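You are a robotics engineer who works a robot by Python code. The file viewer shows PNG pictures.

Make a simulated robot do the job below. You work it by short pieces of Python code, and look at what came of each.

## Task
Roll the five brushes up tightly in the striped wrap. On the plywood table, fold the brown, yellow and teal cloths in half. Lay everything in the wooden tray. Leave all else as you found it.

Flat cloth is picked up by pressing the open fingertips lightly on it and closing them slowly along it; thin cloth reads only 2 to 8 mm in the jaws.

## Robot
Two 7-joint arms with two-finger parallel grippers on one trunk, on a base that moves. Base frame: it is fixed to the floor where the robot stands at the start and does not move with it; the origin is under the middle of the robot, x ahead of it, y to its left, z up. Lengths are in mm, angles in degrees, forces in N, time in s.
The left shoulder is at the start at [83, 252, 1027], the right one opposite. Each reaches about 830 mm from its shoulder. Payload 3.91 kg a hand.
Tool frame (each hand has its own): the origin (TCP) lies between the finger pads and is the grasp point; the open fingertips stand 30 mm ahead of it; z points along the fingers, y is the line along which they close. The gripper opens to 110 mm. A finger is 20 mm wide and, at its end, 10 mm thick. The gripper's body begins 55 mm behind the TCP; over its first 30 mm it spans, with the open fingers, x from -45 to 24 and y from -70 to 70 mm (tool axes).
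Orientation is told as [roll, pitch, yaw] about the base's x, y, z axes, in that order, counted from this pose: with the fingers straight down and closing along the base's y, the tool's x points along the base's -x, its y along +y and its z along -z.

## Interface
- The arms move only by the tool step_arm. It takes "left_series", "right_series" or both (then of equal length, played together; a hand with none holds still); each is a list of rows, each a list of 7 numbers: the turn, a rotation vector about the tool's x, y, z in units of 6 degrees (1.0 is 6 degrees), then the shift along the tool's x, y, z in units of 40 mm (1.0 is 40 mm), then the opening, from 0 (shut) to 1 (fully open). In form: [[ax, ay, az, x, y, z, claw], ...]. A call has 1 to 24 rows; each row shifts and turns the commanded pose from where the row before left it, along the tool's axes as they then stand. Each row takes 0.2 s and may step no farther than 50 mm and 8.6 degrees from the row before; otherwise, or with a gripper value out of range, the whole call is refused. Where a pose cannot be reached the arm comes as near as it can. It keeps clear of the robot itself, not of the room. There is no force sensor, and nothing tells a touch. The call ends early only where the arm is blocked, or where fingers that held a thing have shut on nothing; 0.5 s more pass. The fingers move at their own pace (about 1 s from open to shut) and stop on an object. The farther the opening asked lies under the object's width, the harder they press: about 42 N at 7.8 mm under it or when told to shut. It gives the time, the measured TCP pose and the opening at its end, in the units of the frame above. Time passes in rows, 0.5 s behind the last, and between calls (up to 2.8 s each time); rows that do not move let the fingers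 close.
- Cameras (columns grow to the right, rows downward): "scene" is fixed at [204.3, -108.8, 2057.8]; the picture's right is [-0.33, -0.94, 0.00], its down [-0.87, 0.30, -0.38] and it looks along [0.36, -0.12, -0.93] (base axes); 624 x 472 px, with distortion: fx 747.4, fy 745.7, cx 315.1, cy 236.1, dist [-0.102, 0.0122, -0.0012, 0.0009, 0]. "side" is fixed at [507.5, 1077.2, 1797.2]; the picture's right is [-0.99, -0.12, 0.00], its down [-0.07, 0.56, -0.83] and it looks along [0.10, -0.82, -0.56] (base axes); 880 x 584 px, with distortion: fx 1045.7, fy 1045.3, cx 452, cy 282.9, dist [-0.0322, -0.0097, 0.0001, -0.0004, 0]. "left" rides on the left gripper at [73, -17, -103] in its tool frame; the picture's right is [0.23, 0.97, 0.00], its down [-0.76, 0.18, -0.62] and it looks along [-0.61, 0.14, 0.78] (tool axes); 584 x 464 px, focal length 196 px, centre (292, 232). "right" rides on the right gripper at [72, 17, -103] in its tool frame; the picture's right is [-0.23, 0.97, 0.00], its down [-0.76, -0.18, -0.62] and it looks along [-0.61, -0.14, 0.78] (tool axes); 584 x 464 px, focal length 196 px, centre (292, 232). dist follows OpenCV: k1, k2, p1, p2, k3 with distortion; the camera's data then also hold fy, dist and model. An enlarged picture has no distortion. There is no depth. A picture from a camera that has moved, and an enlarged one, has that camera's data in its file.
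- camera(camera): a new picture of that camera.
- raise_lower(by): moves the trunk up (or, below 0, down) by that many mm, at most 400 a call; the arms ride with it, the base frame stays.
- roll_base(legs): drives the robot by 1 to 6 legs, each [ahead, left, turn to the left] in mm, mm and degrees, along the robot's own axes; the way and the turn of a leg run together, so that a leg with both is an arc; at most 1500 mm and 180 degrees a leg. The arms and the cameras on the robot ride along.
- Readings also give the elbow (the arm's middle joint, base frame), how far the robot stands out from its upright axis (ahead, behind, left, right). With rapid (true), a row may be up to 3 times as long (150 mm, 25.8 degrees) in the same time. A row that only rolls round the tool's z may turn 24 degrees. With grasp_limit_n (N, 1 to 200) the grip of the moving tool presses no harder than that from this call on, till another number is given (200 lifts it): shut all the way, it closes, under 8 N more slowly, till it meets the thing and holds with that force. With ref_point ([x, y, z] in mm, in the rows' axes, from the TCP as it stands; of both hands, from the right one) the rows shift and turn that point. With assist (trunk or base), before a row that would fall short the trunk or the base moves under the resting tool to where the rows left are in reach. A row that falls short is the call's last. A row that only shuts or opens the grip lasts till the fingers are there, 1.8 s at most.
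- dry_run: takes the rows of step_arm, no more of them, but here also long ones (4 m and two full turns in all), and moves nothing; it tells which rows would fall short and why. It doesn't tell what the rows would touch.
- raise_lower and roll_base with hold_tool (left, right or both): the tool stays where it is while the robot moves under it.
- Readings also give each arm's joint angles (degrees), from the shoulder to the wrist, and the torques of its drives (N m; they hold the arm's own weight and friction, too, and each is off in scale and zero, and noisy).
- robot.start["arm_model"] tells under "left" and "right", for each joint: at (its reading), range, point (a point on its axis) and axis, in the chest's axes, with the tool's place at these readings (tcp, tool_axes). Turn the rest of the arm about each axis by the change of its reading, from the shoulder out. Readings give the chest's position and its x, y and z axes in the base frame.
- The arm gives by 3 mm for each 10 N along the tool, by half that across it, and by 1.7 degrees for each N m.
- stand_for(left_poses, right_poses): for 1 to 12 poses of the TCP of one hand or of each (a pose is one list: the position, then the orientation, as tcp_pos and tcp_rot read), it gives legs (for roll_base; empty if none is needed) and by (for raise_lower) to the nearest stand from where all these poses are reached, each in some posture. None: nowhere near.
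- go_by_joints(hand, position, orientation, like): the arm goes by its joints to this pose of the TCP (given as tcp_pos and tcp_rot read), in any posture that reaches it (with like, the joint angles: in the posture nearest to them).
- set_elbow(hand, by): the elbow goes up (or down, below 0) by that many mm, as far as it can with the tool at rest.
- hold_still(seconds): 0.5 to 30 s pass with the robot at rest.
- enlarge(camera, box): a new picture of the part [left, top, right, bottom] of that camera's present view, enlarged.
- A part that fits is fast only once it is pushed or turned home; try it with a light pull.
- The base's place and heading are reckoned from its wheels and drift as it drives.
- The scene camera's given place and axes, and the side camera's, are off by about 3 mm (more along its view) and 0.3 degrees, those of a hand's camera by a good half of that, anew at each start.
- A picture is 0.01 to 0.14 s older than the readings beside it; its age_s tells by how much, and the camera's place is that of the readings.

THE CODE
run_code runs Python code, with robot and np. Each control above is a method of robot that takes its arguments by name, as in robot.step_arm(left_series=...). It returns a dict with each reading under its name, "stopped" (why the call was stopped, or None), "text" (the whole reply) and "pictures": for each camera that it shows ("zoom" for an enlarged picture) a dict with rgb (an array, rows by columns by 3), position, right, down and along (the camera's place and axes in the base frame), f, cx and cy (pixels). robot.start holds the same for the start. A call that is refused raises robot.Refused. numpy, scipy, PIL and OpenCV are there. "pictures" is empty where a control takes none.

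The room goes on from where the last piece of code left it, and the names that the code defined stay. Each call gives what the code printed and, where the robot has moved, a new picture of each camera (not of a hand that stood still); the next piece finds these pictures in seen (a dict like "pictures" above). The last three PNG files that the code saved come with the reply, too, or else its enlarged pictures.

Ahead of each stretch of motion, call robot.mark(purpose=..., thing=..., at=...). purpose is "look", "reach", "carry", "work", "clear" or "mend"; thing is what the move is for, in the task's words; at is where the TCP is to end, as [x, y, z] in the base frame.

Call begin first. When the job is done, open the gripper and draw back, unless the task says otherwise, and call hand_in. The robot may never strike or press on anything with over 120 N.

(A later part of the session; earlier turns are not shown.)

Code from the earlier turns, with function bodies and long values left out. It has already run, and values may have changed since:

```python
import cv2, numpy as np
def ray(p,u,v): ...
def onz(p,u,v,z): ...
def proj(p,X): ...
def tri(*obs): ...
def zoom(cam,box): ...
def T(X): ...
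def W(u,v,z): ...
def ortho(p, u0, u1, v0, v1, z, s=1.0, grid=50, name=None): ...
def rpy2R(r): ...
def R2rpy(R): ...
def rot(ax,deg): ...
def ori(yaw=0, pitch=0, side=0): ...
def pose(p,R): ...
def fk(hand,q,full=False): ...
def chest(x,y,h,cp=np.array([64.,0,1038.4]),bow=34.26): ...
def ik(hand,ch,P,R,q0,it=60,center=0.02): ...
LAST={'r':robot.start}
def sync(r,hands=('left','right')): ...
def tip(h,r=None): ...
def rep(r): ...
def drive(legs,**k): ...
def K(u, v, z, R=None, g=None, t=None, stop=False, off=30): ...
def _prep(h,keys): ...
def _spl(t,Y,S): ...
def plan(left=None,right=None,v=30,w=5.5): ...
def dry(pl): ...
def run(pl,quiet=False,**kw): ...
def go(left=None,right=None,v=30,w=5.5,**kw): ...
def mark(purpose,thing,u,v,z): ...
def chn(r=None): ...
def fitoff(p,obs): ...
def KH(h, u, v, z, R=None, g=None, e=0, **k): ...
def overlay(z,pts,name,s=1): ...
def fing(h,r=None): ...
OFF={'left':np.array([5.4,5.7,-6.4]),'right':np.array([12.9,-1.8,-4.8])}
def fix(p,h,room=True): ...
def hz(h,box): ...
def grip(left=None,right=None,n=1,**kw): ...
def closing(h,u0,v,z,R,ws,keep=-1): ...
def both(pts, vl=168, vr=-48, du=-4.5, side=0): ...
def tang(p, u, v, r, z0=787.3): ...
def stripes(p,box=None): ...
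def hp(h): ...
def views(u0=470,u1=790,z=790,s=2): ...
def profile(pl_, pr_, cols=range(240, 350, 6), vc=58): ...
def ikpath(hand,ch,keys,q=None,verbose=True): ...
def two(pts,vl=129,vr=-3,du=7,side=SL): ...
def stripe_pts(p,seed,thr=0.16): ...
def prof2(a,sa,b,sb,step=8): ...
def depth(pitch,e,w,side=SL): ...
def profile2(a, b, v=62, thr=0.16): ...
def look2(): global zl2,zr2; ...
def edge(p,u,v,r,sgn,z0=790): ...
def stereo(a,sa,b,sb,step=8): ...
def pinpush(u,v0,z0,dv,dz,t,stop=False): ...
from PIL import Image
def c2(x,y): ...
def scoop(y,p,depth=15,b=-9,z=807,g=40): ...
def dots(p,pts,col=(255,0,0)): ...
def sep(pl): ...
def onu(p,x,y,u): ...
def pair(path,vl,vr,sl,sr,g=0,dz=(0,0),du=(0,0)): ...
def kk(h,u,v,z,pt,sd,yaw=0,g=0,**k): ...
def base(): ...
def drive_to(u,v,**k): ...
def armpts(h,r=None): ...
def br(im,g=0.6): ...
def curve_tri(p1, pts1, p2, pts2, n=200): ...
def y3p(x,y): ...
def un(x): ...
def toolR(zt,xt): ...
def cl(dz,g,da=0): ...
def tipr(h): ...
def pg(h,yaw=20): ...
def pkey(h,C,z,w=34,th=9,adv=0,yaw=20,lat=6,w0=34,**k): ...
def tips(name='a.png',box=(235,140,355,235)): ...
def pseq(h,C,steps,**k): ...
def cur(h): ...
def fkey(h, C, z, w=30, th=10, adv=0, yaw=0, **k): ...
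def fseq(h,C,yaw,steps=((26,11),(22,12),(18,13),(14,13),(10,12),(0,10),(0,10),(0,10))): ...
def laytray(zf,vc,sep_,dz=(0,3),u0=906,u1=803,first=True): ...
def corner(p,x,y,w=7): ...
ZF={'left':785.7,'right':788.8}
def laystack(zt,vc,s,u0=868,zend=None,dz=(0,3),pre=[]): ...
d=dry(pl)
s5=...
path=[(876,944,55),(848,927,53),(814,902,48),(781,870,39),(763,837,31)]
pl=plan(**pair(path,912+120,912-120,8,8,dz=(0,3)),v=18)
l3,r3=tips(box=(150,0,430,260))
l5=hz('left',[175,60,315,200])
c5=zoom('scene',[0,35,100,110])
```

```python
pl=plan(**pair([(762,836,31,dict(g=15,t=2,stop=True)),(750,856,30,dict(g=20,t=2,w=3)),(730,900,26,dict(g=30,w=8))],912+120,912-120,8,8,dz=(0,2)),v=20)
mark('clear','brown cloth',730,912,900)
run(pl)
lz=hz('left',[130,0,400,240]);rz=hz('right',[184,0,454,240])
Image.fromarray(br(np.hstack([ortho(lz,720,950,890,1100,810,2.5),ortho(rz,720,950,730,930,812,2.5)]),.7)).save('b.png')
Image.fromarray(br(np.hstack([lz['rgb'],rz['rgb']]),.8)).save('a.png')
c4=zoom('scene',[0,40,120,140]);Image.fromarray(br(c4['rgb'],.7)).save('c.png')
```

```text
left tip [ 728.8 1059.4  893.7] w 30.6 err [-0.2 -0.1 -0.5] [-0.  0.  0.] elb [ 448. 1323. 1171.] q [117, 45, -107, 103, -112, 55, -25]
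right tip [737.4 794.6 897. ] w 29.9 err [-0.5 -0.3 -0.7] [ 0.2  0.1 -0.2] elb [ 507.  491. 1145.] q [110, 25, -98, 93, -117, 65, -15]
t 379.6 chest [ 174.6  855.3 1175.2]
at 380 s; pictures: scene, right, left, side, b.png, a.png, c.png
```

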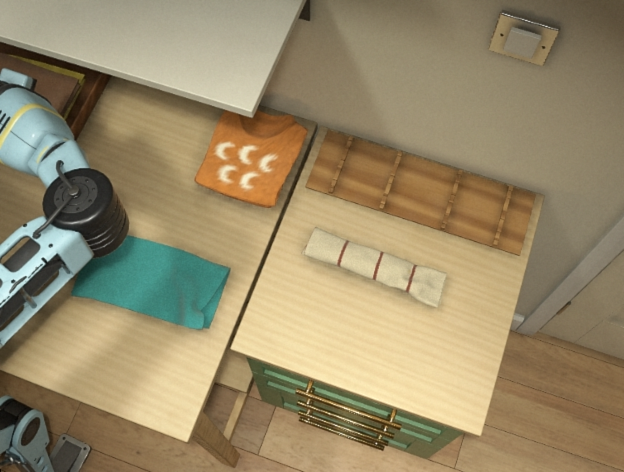

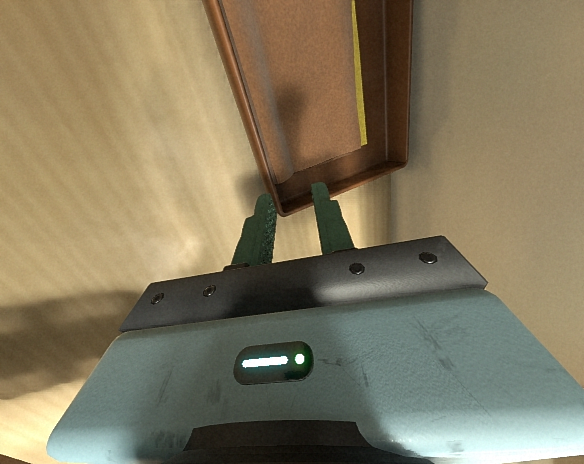

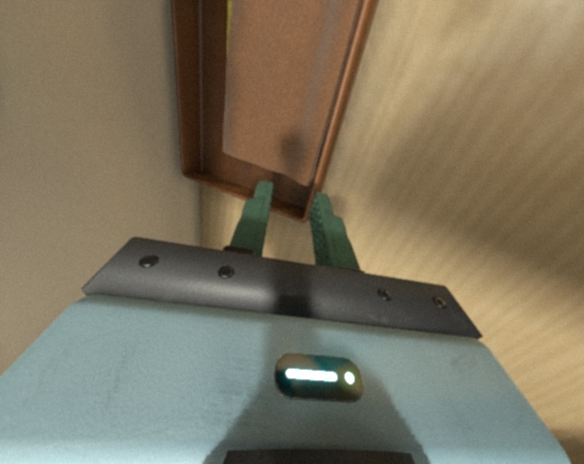

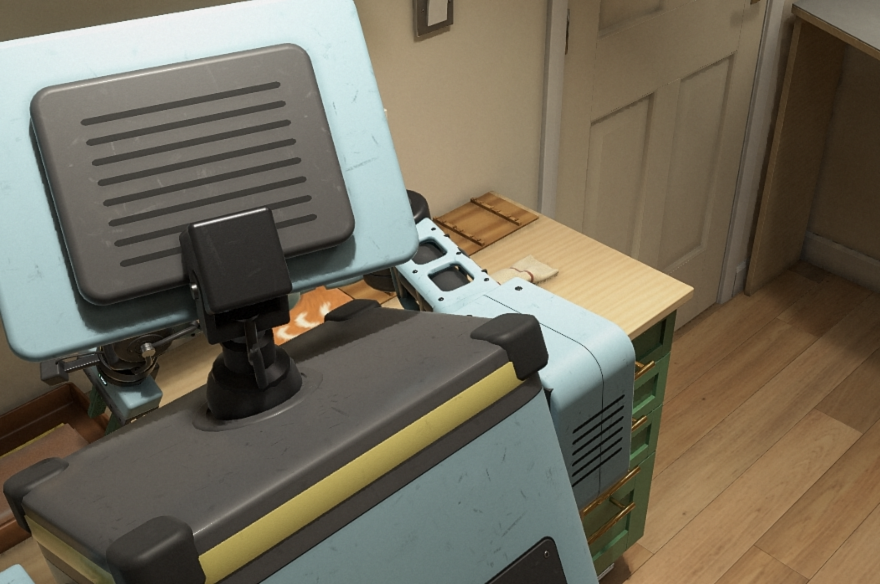

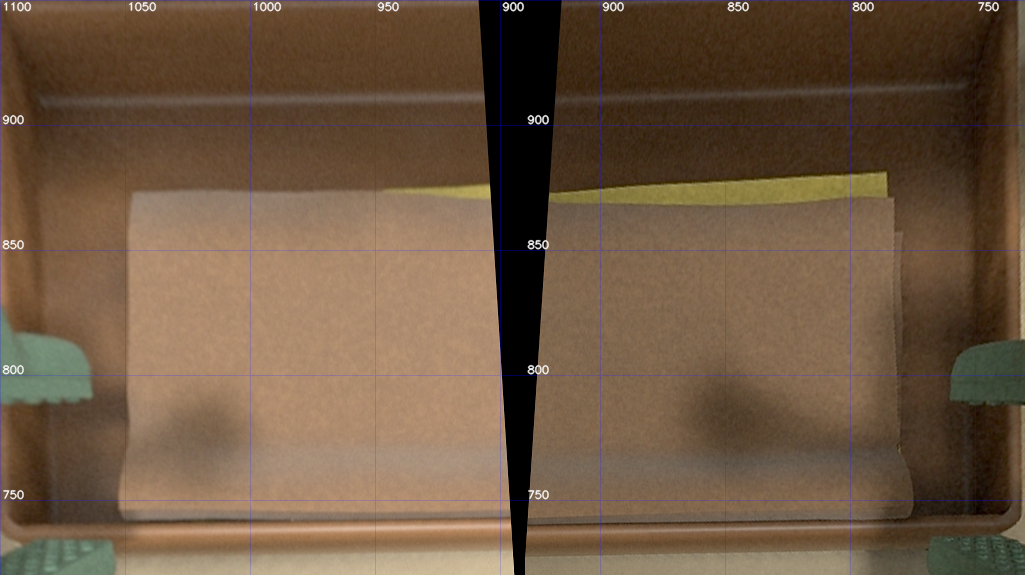

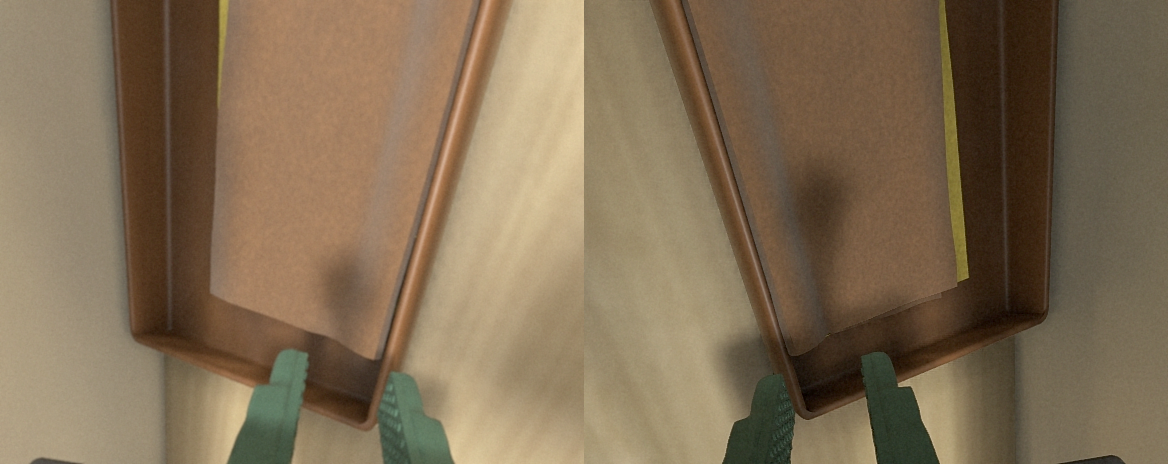

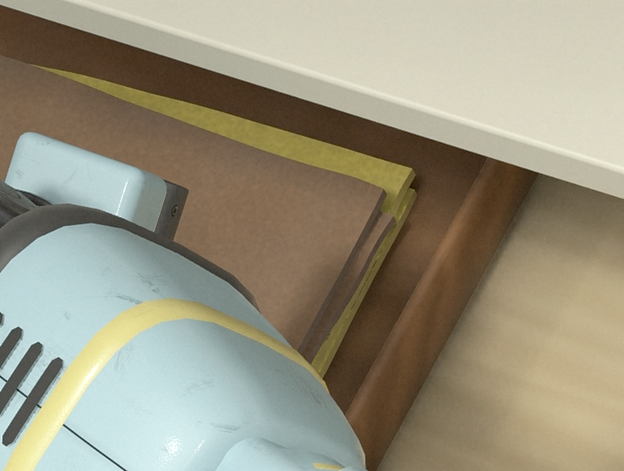

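```python
mark('reach','teal cloth',595,478,790)
r=drive_to(132,722);print(r['stopped'])
FL=(595,599);FR=(605,358)
L=[kk('left',650,730,885,8,5,1,30),fkey('left',FL,842,yaw=3)]
Rr=[kk('right',650,490,885,8,5,1,30),fkey('right',FR,844,yaw=1)]
pl=plan(left=L,right=Rr,v=34,w=6.5);d=dry(pl)
if 'every row' in d['text']:
    run(pl)
    lz=hz('left',[190,0,460,240]);rz=hz('right',[124,0,394,240])
    Image.fromarray(br(np.hstack([ortho(lz,440,650,480,640,794,2.5,grid=20),ortho(rz,440,650,320,480,796,2.5,grid=20)]),.8)).save('b.png')
```

```text
left tip [726.4 928.2 893.7] w 30.6 err [0. 0. 0.] [0. 0. 0.] elb [ 446. 1192. 1171.] q [117, 45, -107, 103, -112, 55, -25]
right tip [734.4 663.2 896.5] w 29.9 err [0. 0. 0.] [0. 0. 0.] elb [ 503.  361. 1145.] q [110, 25, -98, 93, -117, 65, -15]
t 381.8 chest [ 171.9  724.8 1175.3]
base [136.1 726.3   0. ] -39.1 [620.0, 280.0, 540.0, 430.0]
None
dry 11 rows: every row is in reach
left tip [582.4 618.4 836.2] w 30.6 err [-0.7 -0.1  0.1] [ 0.  -0.3  0.1] elb [ 513.  903. 1119.] q [106, -8, -101, 66, -83, 80, -14]
right tip [601.7 369.1 840.6] w 29.9 err [-0.2  0.2  0.9] [ 0.1  0.  -0. ] elb [ 392.  208. 1143.] q [109, 57, -102, 95, -88, 82, -54]
t 384.8 chest [ 171.6  725.1 1175.3]
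at 385 s; pictures: scene, right, left, side, b.png
```

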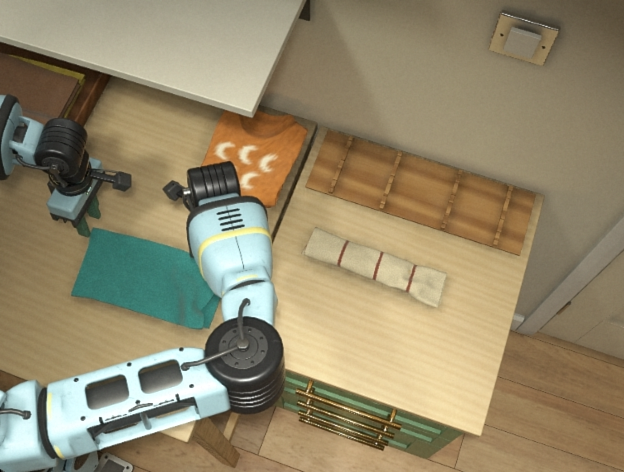

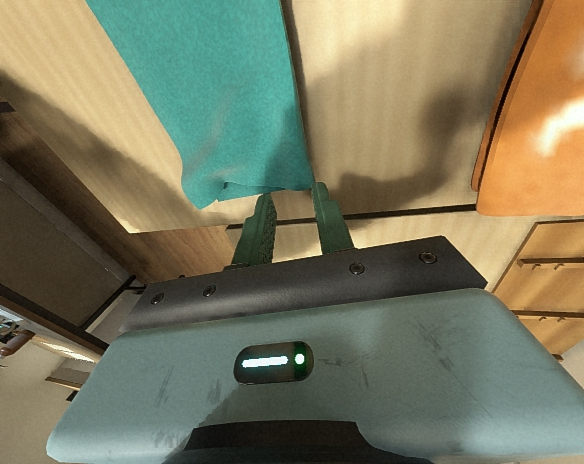

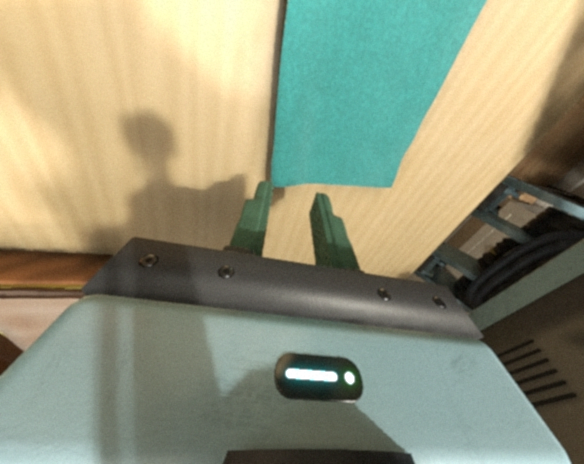

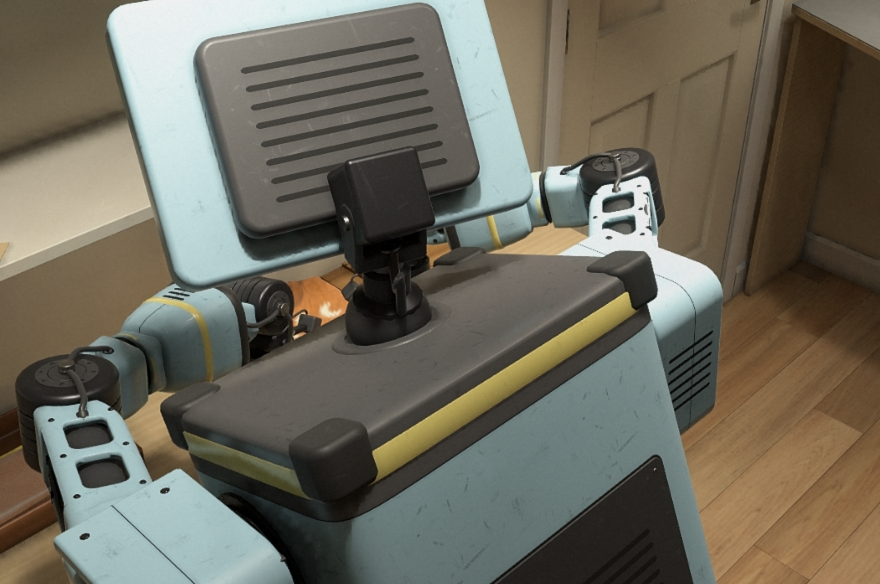

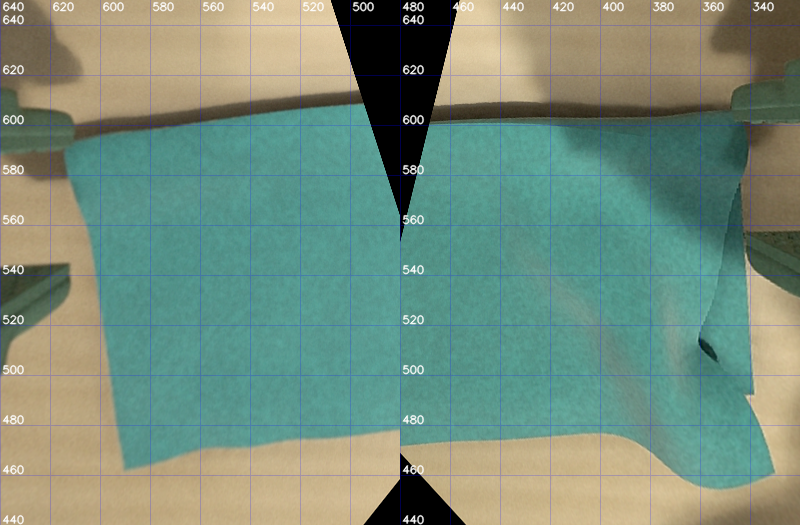

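```python
import inspect
print(ZF, OFF)
print(tipr('left'),tipr('right'))
```

```text
{'left': 785.7, 'right': 788.8} {'left': array([-1. , 19.5, -5.8]), 'right': array([ 8. , 10.8, -4.3])}
(array([583.4, 598.9, 842. ]), array([[ 0.1, -1. , -0. ],
       [-1. , -0.1,  0.2],
       [-0.2, -0. , -1. ]]), 30.6) (array([593.7, 358.3, 844.9]), array([[-0. ,  1. ,  0. ],
       [ 1. ,  0. , -0.2],
       [-0.2, -0. , -1. ]]), 29.9)
at 385 s; pictures: none, as the robot has not moved
```

```python
l,r=tips('a.png',(200,110,400,270))
s=robot.camera(camera='side')['pictures']['side'];c=robot.camera(camera='scene')['pictures']['scene']
Image.fromarray(s['rgb']).save('b.png');Image.fromarray(c['rgb']).save('c.png')
print(LAST['r']['text'])
```

```text
clock: 384.8
left_tcp_pos: [845.9, 111.1, 865.8]
left_tcp_rot: [9.7, 0.0, 54.1]
left_grip_width: 30.6
left_joint angles: [106.1, -7.7, -100.9, 66.1, -83.3, 80.2, -13.8]
left_joint torques: [19.66, 1.4, 6.05, -0.77, 0.1, 0.09, 0.24]
left_elbow: [967.0, 378.9, 1119.1]
right_tcp_pos: [704.0, -95.1, 870.1]
right_tcp_rot: [-10.0, 0.1, -128.0]
right_grip_width: 29.9
right_joint angles: [108.6, 57.4, -101.8, 95.4, -88.2, 82.2, -53.5]
right_joint torques: [16.04, 0.24, 8.41, 1.02, 0.09, 0.12, -0.03]
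right_elbow: [434.9, -85.1, 1143.0]
left joints allow a turn about the tool's z of: [150.0, -190.0]
right joints allow a turn about the tool's z of: [220.0, -110.0]
trunk travel left (down, up): [-428.0, 86.0]
robot x, y, heading: [562.6, 478.6, -39.1]
stands out: [560.0, 280.0, 310.0, 590.0]
chest position: [589.7, 455.5, 1175.3]
chest axes: [[0.7101, -0.578, -0.402], [0.6313, 0.7755, 0.0], [0.3118, -0.2538, 0.9156]]
at 385 s; pictures: a.png, b.png, c.png
```

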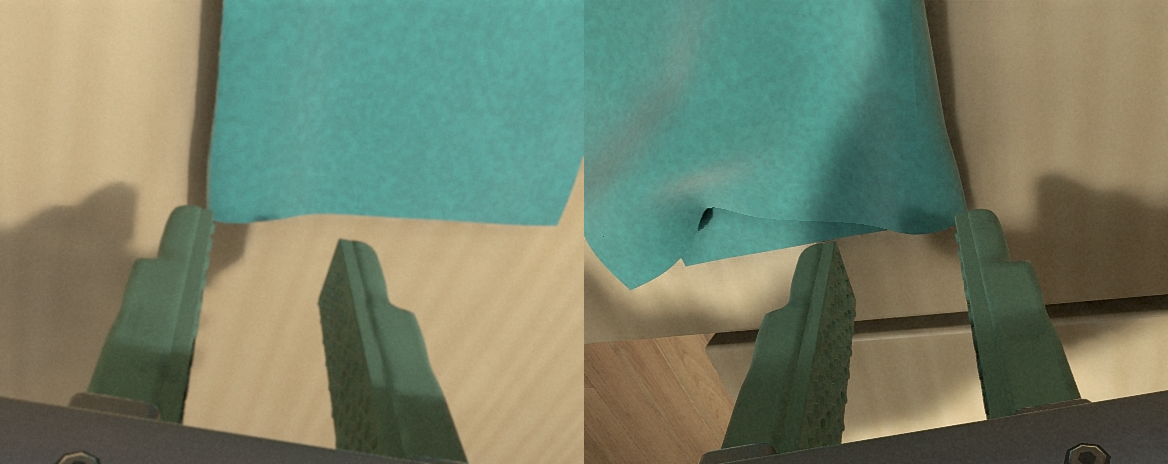

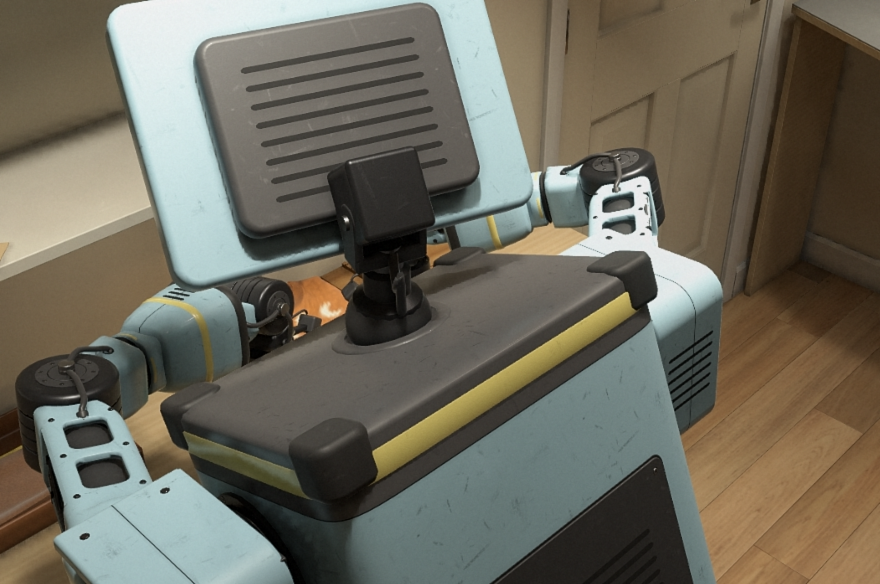

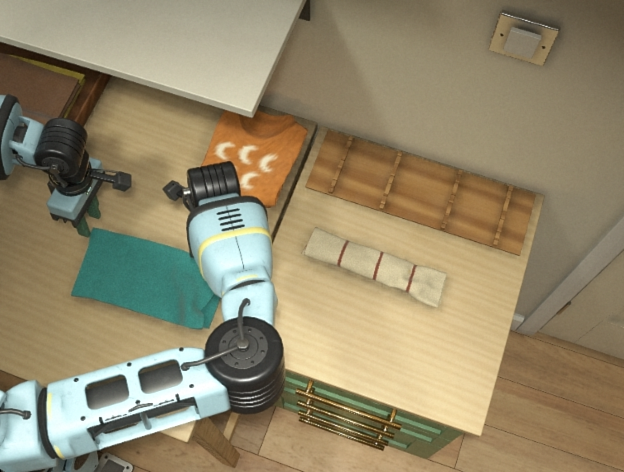

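```python
FL=(595,599);FR=(604,355);yl,yr=6,2
mark('reach','teal cloth',590,477,ZF['left'])
pl=plan(left=[fkey('left',FL,812,yaw=yl,t=2),fkey('left',FL,ZF['left']+1,yaw=yl,t=2)],right=[fkey('right',FR,812,yaw=yr,t=2),fkey('right',FR,ZF['right']+1,yaw=yr,t=2)])
d=dry(pl)
if 'every row' in d['text']:
    run(pl);print(tipr('left')[0],tipr('right')[0]);l,r=tips('a.png',(215,125,375,250))
```

```text
dry 4 rows: every row is in reach
left tip [582.9 618.6 781.7] w 30.6 err [-0.1  0.1  0.8] [-0.1 -0.   0.1] elb [ 505.  895. 1087.] q [101, -9, -104, 61, -86, 76, -14]
right tip [601.  366.8 786.7] w 29.9 err [0.1 0.9 1.2] [0.1 0.1 0. ] elb [ 400.  217. 1124.] q [105, 55, -105, 91, -90, 76, -56]
t 386.0 chest [ 171.6  725.2 1174.4]
[583.9 599.1 787.5] [593. 356. 791.]
at 386 s; pictures: scene, right, left, side, a.png
```

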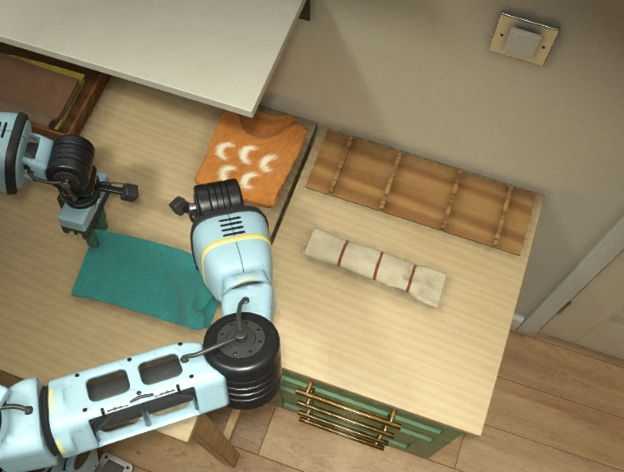

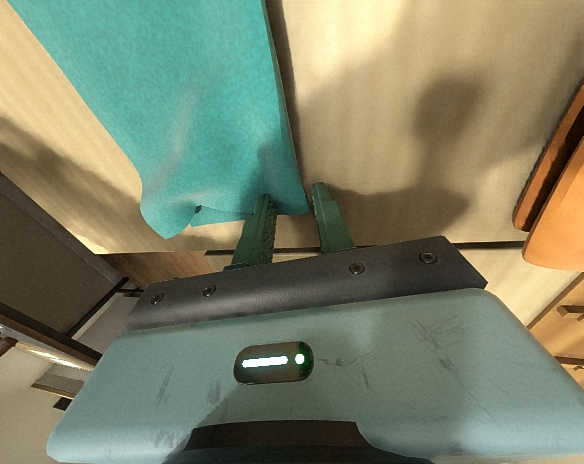

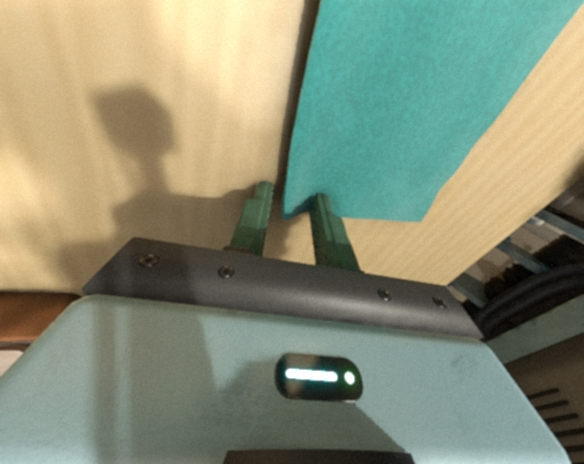

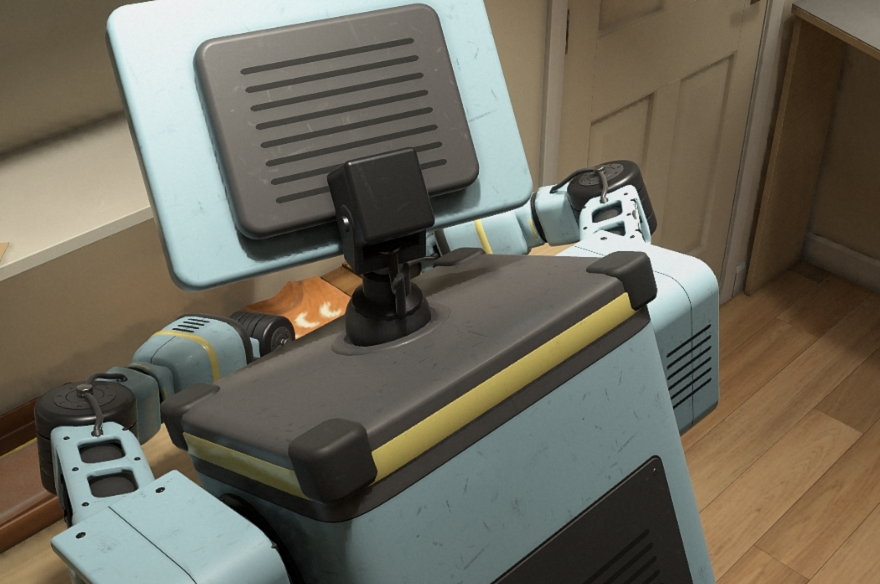

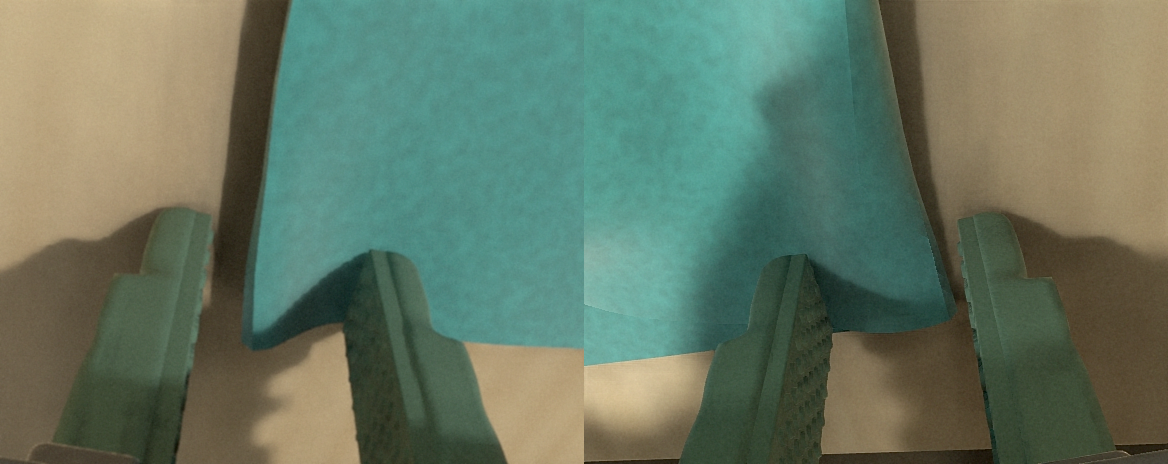

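```python
ZF0=dict(ZF);ZF={'left':786.4,'right':789.6}
go(left=fseq('left',FL,yl),right=fseq('right',FR,yr),grasp_limit_n=25)
print(tipr('left')[0],tipr('right')[0]);l,r=tips('a.png',(215,125,375,250))
```

```text
left tip [572.2 618.2 785.4] w 5.8 err [ 0.2 -0.2  1.8] [-0.2 -0.   0.1] elb [ 506.  900. 1089.] q [101, -8, -104, 64, -86, 76, -11]
right tip [590.2 368.3 790.9] w 4.8 err [0.2 2.4 2.6] [0.1 0.  0.3] elb [ 392.  211. 1126.] q [105, 57, -105, 95, -91, 76, -54]
t 387.7 chest [ 171.5  725.5 1174.3]
[573.2 598.7 791.2] [582.2 357.5 795.2]
at 388 s; pictures: scene, right, left, side, a.png
```

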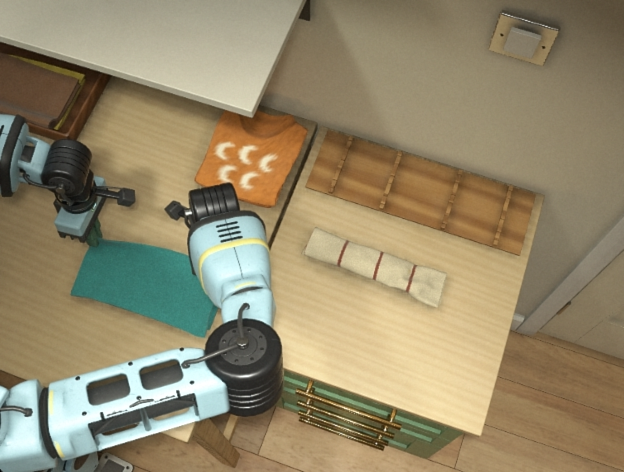

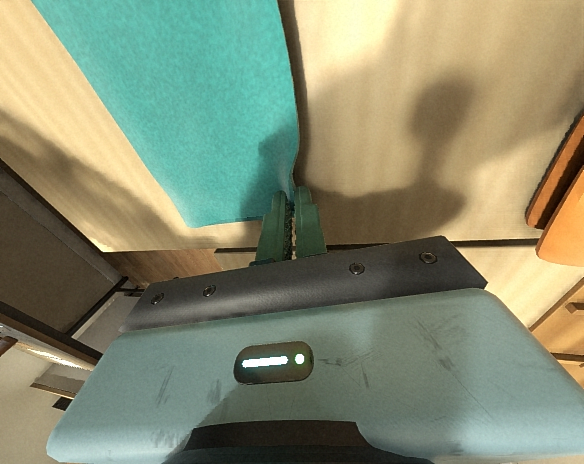

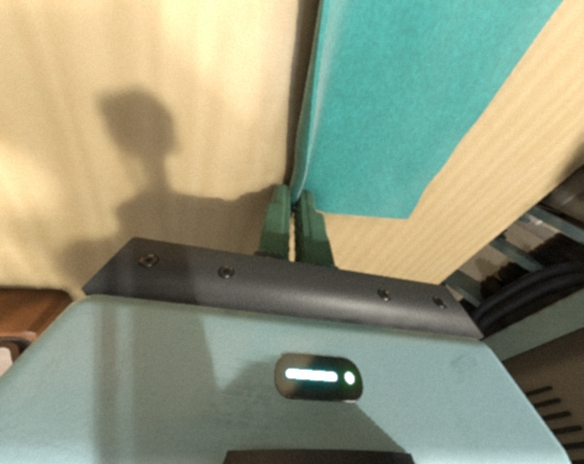

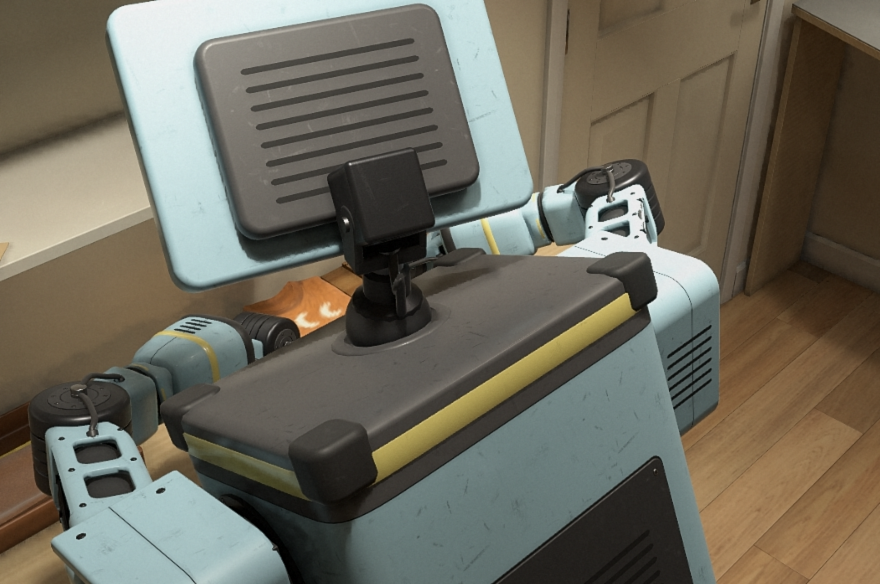

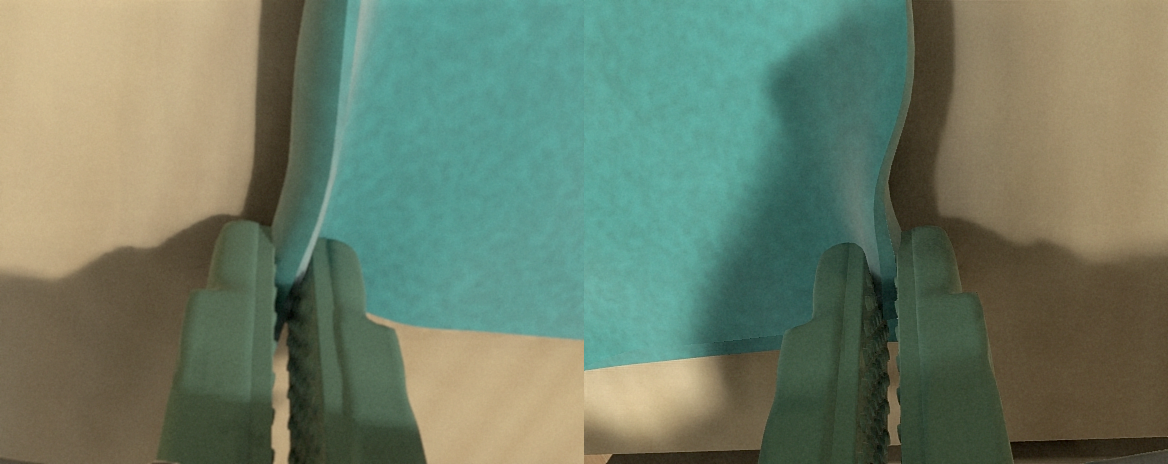

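```python
cl,cr=cur('left'),cur('right');print(cl,cr,np.linalg.norm((cl-cr)[:2]))
s_=float(np.linalg.norm((cl-cr)[:2]));vc=(cl[1]+cr[1])/2
def two(u,v,z,pt,sd,du=0,yl_=0,yr_=0,dz=3,**k):
    return kk('left',u-du/2,v+s_/2,z,pt,sd,yl_,**k),kk('right',u+du/2,v-s_/2,z+dz,pt,sd,yr_,**k)
ks=[two(574,vc,825,0,2,9,5,2),two(562,vc,890,16,5,6,3,1),two(565,vc+15,960,32,8,2,0,0),two(600,vc+150,972,40,8),two(640,vc+330,972,45,8),two(665,912,970,47,8)]
pl=plan(left=[k[0] for k in ks],right=[k[1] for k in ks],v=26)
d=dry(pl);print(sep(pl))
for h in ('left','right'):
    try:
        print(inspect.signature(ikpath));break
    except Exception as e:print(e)
```

```text
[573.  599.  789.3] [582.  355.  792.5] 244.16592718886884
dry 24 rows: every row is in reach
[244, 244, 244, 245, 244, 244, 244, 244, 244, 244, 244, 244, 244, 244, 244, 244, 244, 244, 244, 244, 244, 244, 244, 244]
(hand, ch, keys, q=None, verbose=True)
at 388 s; pictures: scene, side
```

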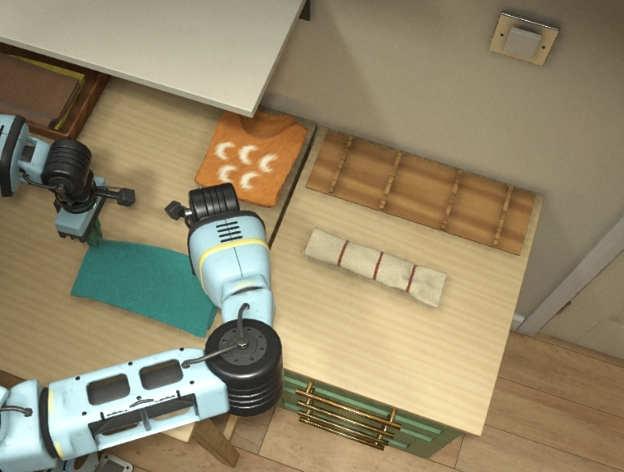

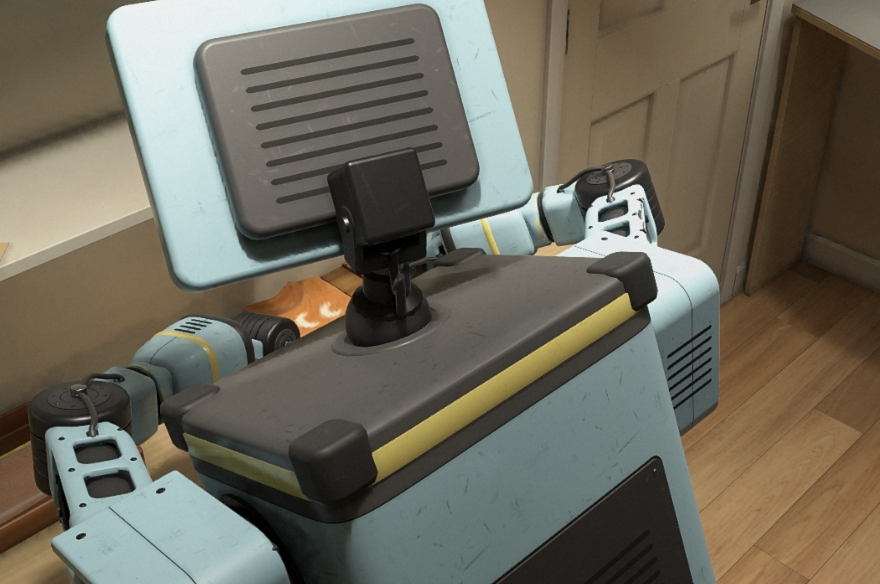

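```python
r=LAST['r'];ch=(np.array(r['chest position']),np.array(r['chest axes']).T)
ks=[two(574,vc,825,0,2,9,5,2),two(570,vc,890,16,5,6,3,1),two(582,vc+15,960,30,8,2,0,0),two(622,vc+150,970,40,8),two(660,vc+330,970,46,8),two(690,912,968,49,8)]
for i,h in enumerate(('left','right')):
    ikpath(h,ch,[k[i] for k in ks])
```

```text
l [568. 619. 819.] [ 104.   -4. -100.   79.  -98.   77.    0.] 0 0 [ 514.  923. 1103.]
l [566. 619. 884.] [ 114.   -2. -102.   97. -109.   77.   15.] 0 0 [ 522.  936. 1159.]
l [580. 634. 954.] [ 123.    2. -102.  109. -117.   78.   20.] 0 0 [ 521.  961. 1213.]
l [621. 769. 964.] [ 120.   27. -103.  126. -133.   79.   14.] 0 0 [ 500. 1101. 1192.]
l [659. 949. 964.] [ 102.   62.  -87.  132. -142.   67.  -13.] 0 0 [ 369. 1257. 1131.]
l [ 689. 1054.  962.] [  90.   75.  -75.  124. -136.   50.  -31.] 0 0 [ 297. 1292. 1128.]
r [586. 366. 824.] [  97.   66.  -90.  106. -100.   76.  -51.] 0 0 [ 345.  182. 1119.]
r [581. 366. 889.] [  93.   78.  -79.  122. -107.   69.  -46.] 0 0 [ 282.  154. 1136.]
r [591. 381. 959.] [  91.   84.  -70.  132. -111.   64.  -41.] 0 0 [ 251.  145. 1152.]
r [630. 516. 969.] [  97.   60.  -77.  135. -134.   75.  -16.] 0 0 [ 374.  200. 1116.]
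r [668. 696. 969.] [ 116.   25. -100.  119. -140.   79.   10.] 0 0 [ 504.  361. 1171.]
r [698. 801. 967.] [ 121.    5. -107.  100. -137.   74.   16.] 0 0 [ 522.  475. 1199.]
at 388 s; pictures: none, as the robot has not moved
```

```python
pl=plan(left=[k[0] for k in ks],right=[k[1] for k in ks],v=26)
d=dry(pl)
if 'every row' in d['text']:
    mark('carry','teal cloth',766,912,850)
    run(pl)
    l,r=tips('a.png',(150,20,450,260))
```

```text
dry 24 rows: every row is in reach
left tip [ 688.7 1053.8  962. ] w 4.4 err [-0.4  0.2 -0.3] [ 0.  -0.1  0.2] elb [ 309. 1289. 1188.] q [132, 74, -123, 124, -140, 42, -18]
right tip [698.4 802.4 966.5] w 4.6 err [ 0.4  1.6 -0.3] [-0.1 -0.1  0.2] elb [ 523.  465. 1137.] q [109, 6, -95, 100, -145, 82, 6]
t 393.0 chest [ 172.2  725.2 1173.6]
at 394 s; pictures: scene, right, left, side, a.png
```

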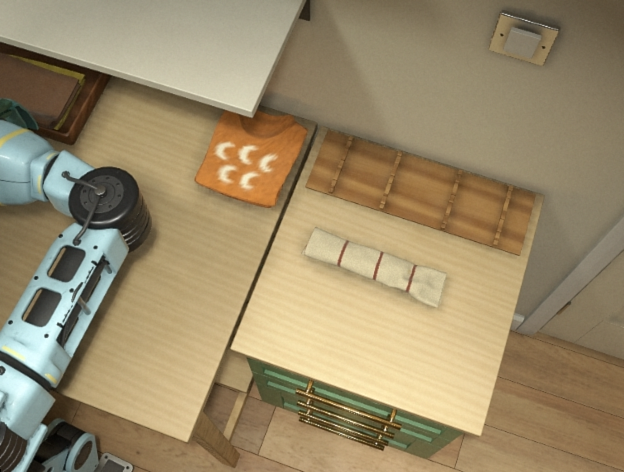

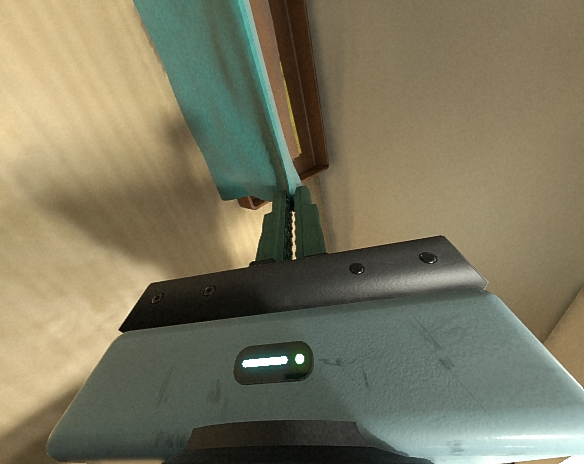

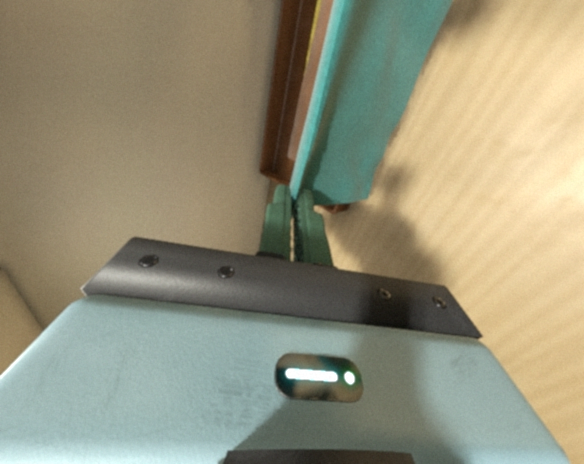

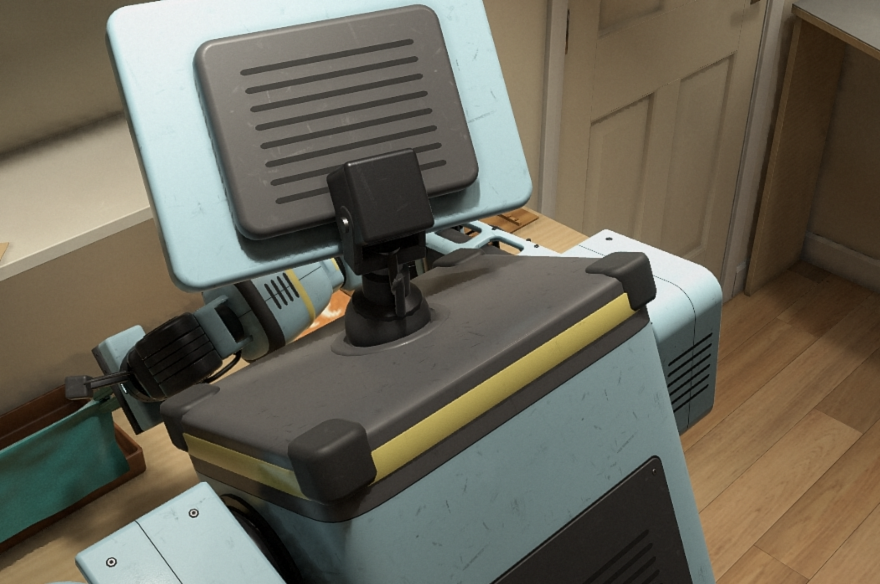

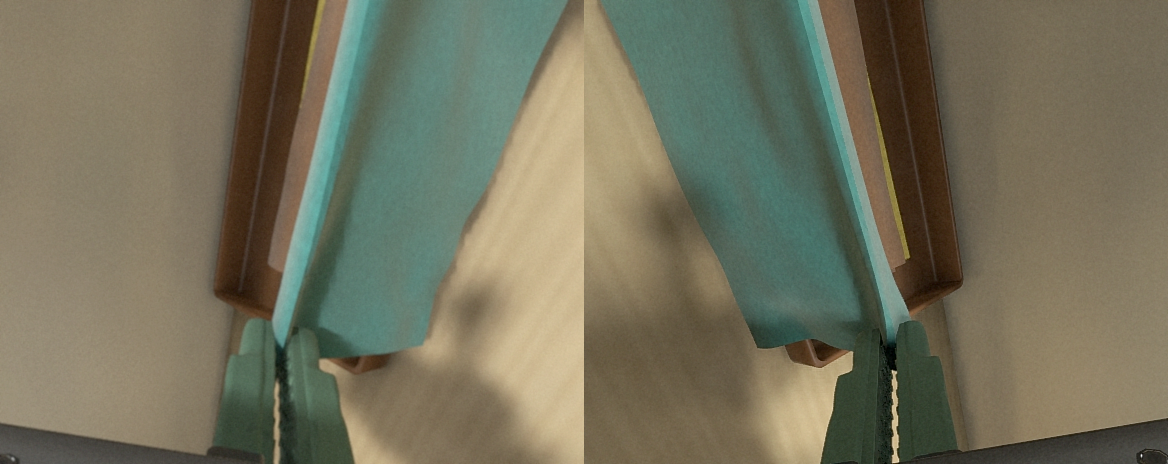

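```python
zs=zoom('side',[0,340,220,560]);Image.fromarray(br(zs['rgb'],.7)).save('b.png');print(zs['rgb'].shape)
zc=zoom('scene',[0,30,160,190]);Image.fromarray(br(zc['rgb'],.7)).save('c.png')
for uu in (690,700,710):
    print(uu,onu(l,424,346,uu),onu(r,757-584,347,uu))
```

```text
(580, 880, 3)
690 [ 690.  1048.3  825. ] [690.  780.7 849.8]
700 [ 700.  1055.2  799.5] [700.  774.  826.3]
710 [ 710.  1062.1  774.1] [710.  767.2 802.9]
at 394 s; pictures: b.png, c.png
```

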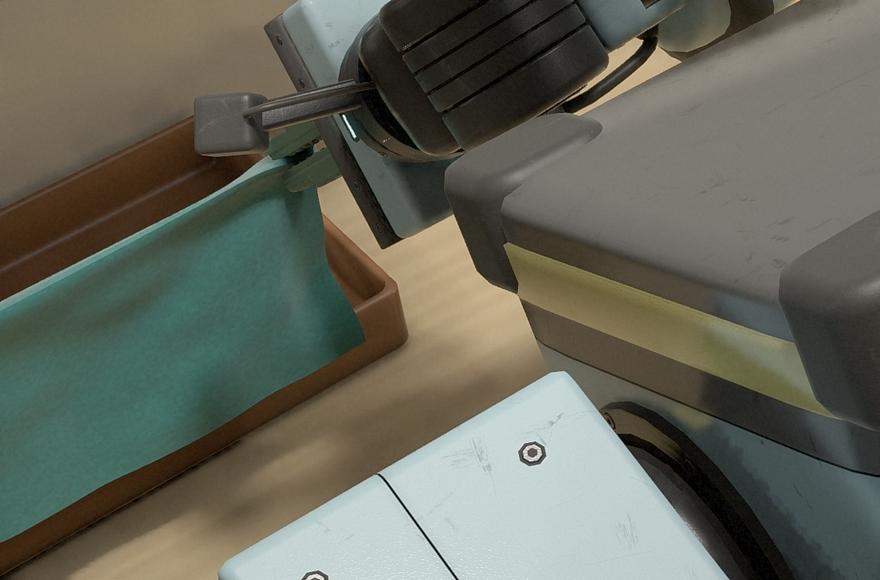

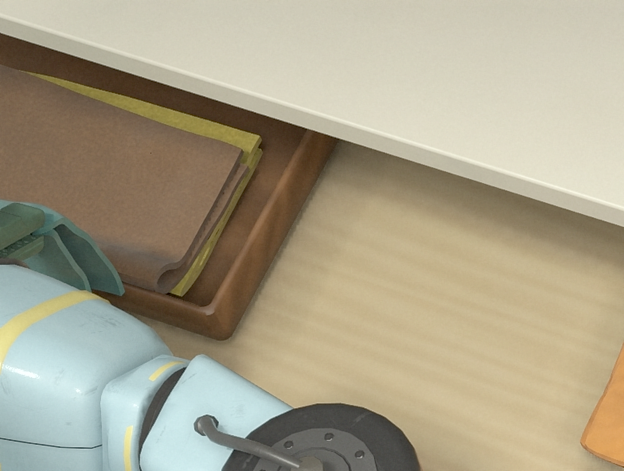

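```python
zc2=zoom('scene',[0,90,60,135]);Image.fromarray(br(zc2['rgb'],.6)).save('c.png')
X,e=tri((zs,365,342),(r,757-584,347));print(T(X),e, proj(zc2,X))
X,e=tri((zs,365,342),(zc,122,293));print(T(X),e)
X,e=tri((zs,365,342),(zc,92,288));print(T(X),e)
```

```text
[688.8 779.7 852.1] [1.6, 1.6] [[309.1 534.3]]
[713.7 776.1 841.3] [10.8, 10.8]
[700.6 783.4 858.1] [14.0, 14.0]
at 394 s; pictures: c.png
```

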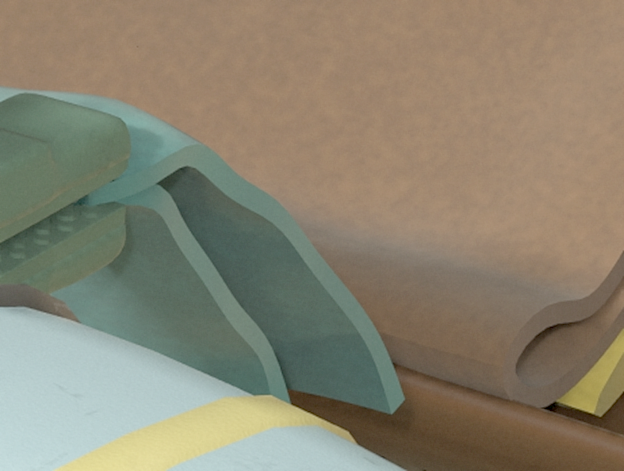

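```python
for zz_ in (825,835,845,855):print(zz_,onz(zc2,397,413,zz_))
path=[(735,980,51),(800,979,53),(862,968,55),(895,954,56,dict(stop=True)),(877,939,55),(848,925,53),(814,903,48),(783,875,39),(766,848,31)]
pl=plan(**pair(path,912+s_/2,912-s_/2,8,8,dz=(0,2)),v=20)
d=dry(pl)
r_=LAST['r'];ch=(np.array(r_['chest position']),np.array(r_['chest axes']).T)
P=pair(path,912+s_/2,912-s_/2,8,8,dz=(0,2))
for h in P:ikpath(h,ch,P[h])
```

```text
825 [1065.6  157.7  825. ]
835 [1058.6  155.5  835. ]
845 [1051.6  153.3  845. ]
855 [1044.6  151.2  855. ]
dry 19 rows: every row is in reach
l [ 734. 1054.  974.] [ 101.   71.  -84.  116. -135.   47.  -32.] 0 0 [ 328. 1281. 1137.]
l [ 799. 1054.  973.] [  95.   62.  -76.  102. -133.   45.  -40.] 0 0 [ 368. 1255. 1113.]
l [ 861. 1054.  962.] [  95.   53.  -75.   86. -131.   40.  -48.] 0 0 [ 407. 1223. 1099.]
l [ 894. 1054.  948.] [  95.   47.  -76.   76. -129.   35.  -52.] 0 0 [ 429. 1201. 1093.]
l [ 876. 1054.  933.] [  92.   49.  -75.   80. -132.   36.  -49.] 0 0 [ 417. 1210. 1085.]
l [ 847. 1054.  919.] [  89.   53.  -72.   87. -134.   39.  -47.] 0 0 [ 399. 1224. 1078.]
l [ 813. 1054.  897.] [  87.   56.  -72.   92. -132.   43.  -46.] 0 0 [ 384. 1235. 1077.]
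l [ 782. 1054.  869.] [  88.   57.  -76.   93. -124.   48.  -48.] 0 0 [ 381. 1239. 1082.]
l [ 765. 1054.  842.] [  90.   55.  -79.   91. -117.   51.  -52.] 0 0 [ 389. 1234. 1083.]
r [743. 801. 978.] [ 120.    4. -106.   92. -138.   69.   10.] 0 0 [ 523.  476. 1194.]
r [808. 801. 977.] [ 118.    2. -106.   77. -138.   60.    3.] 0 0 [ 523.  492. 1182.]
r [870. 801. 966.] [ 115.   -4. -107.   59. -137.   50.   -5.] 0 0 [ 520.  523. 1160.]
r [903. 801. 952.] [ 111.   -9. -107.   44. -134.   43.  -12.] 0 0 [ 513.  553. 1140.]
r [885. 801. 937.] [ 111.   -7. -108.   50. -137.   46.   -7.] 0 0 [ 516.  540. 1139.]
r [856. 801. 923.] [ 111.   -4. -108.   60. -139.   50.   -2.] 0 0 [ 519.  522. 1140.]
r [822. 801. 901.] [ 110.   -1. -107.   66. -137.   54.   -2.] 0 0 [ 521.  509. 1135.]
r [791. 801. 873.] [ 108.   -1. -104.   68. -130.   57.   -7.] 0 0 [ 520.  504. 1124.]
r [774. 801. 846.] [ 105.   -1. -102.   65. -122.   58.  -14.] 0 0 [ 517.  508. 1109.]
at 394 s; pictures: scene, side
```

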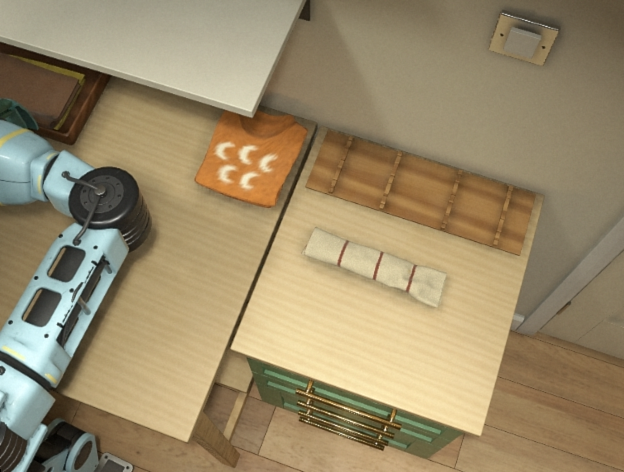

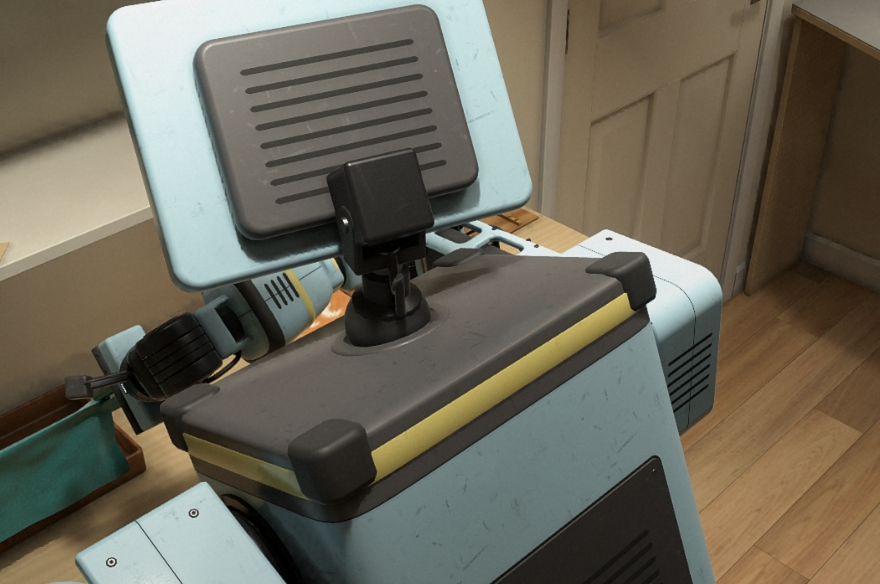

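```python
pl=plan(**pair(path[:4],912+s_/2,912-s_/2,8,8,dz=(0,1)),v=22)
run(pl)
l,r=tips('a.png',(150,20,450,260))
zs=zoom('side',[0,340,220,560]);Image.fromarray(br(zs['rgb'],.7)).save('b.png')
zc=zoom('scene',[0,10,160,170]);Image.fromarray(br(zc['rgb'],.7)).save('c.png')
```

```text
left tip [ 893.4 1053.9  948.4] w 4.4 err [-0.6  0.4  0.2] [-0.  -0.  -0.2] elb [ 447. 1191. 1183.] q [121, 45, -120, 76, -130, 19, -24]
right tip [902.8 802.  950.8] w 4.6 err [-0.2  1.4  0.1] [-0.4 -0.1 -0. ] elb [ 510.  554. 1119.] q [106, -9, -95, 42, -143, 46, -18]
t 396.5 chest [ 171.6  724.8 1175. ]
at 398 s; pictures: scene, right, left, side, a.png, b.png, c.png
```

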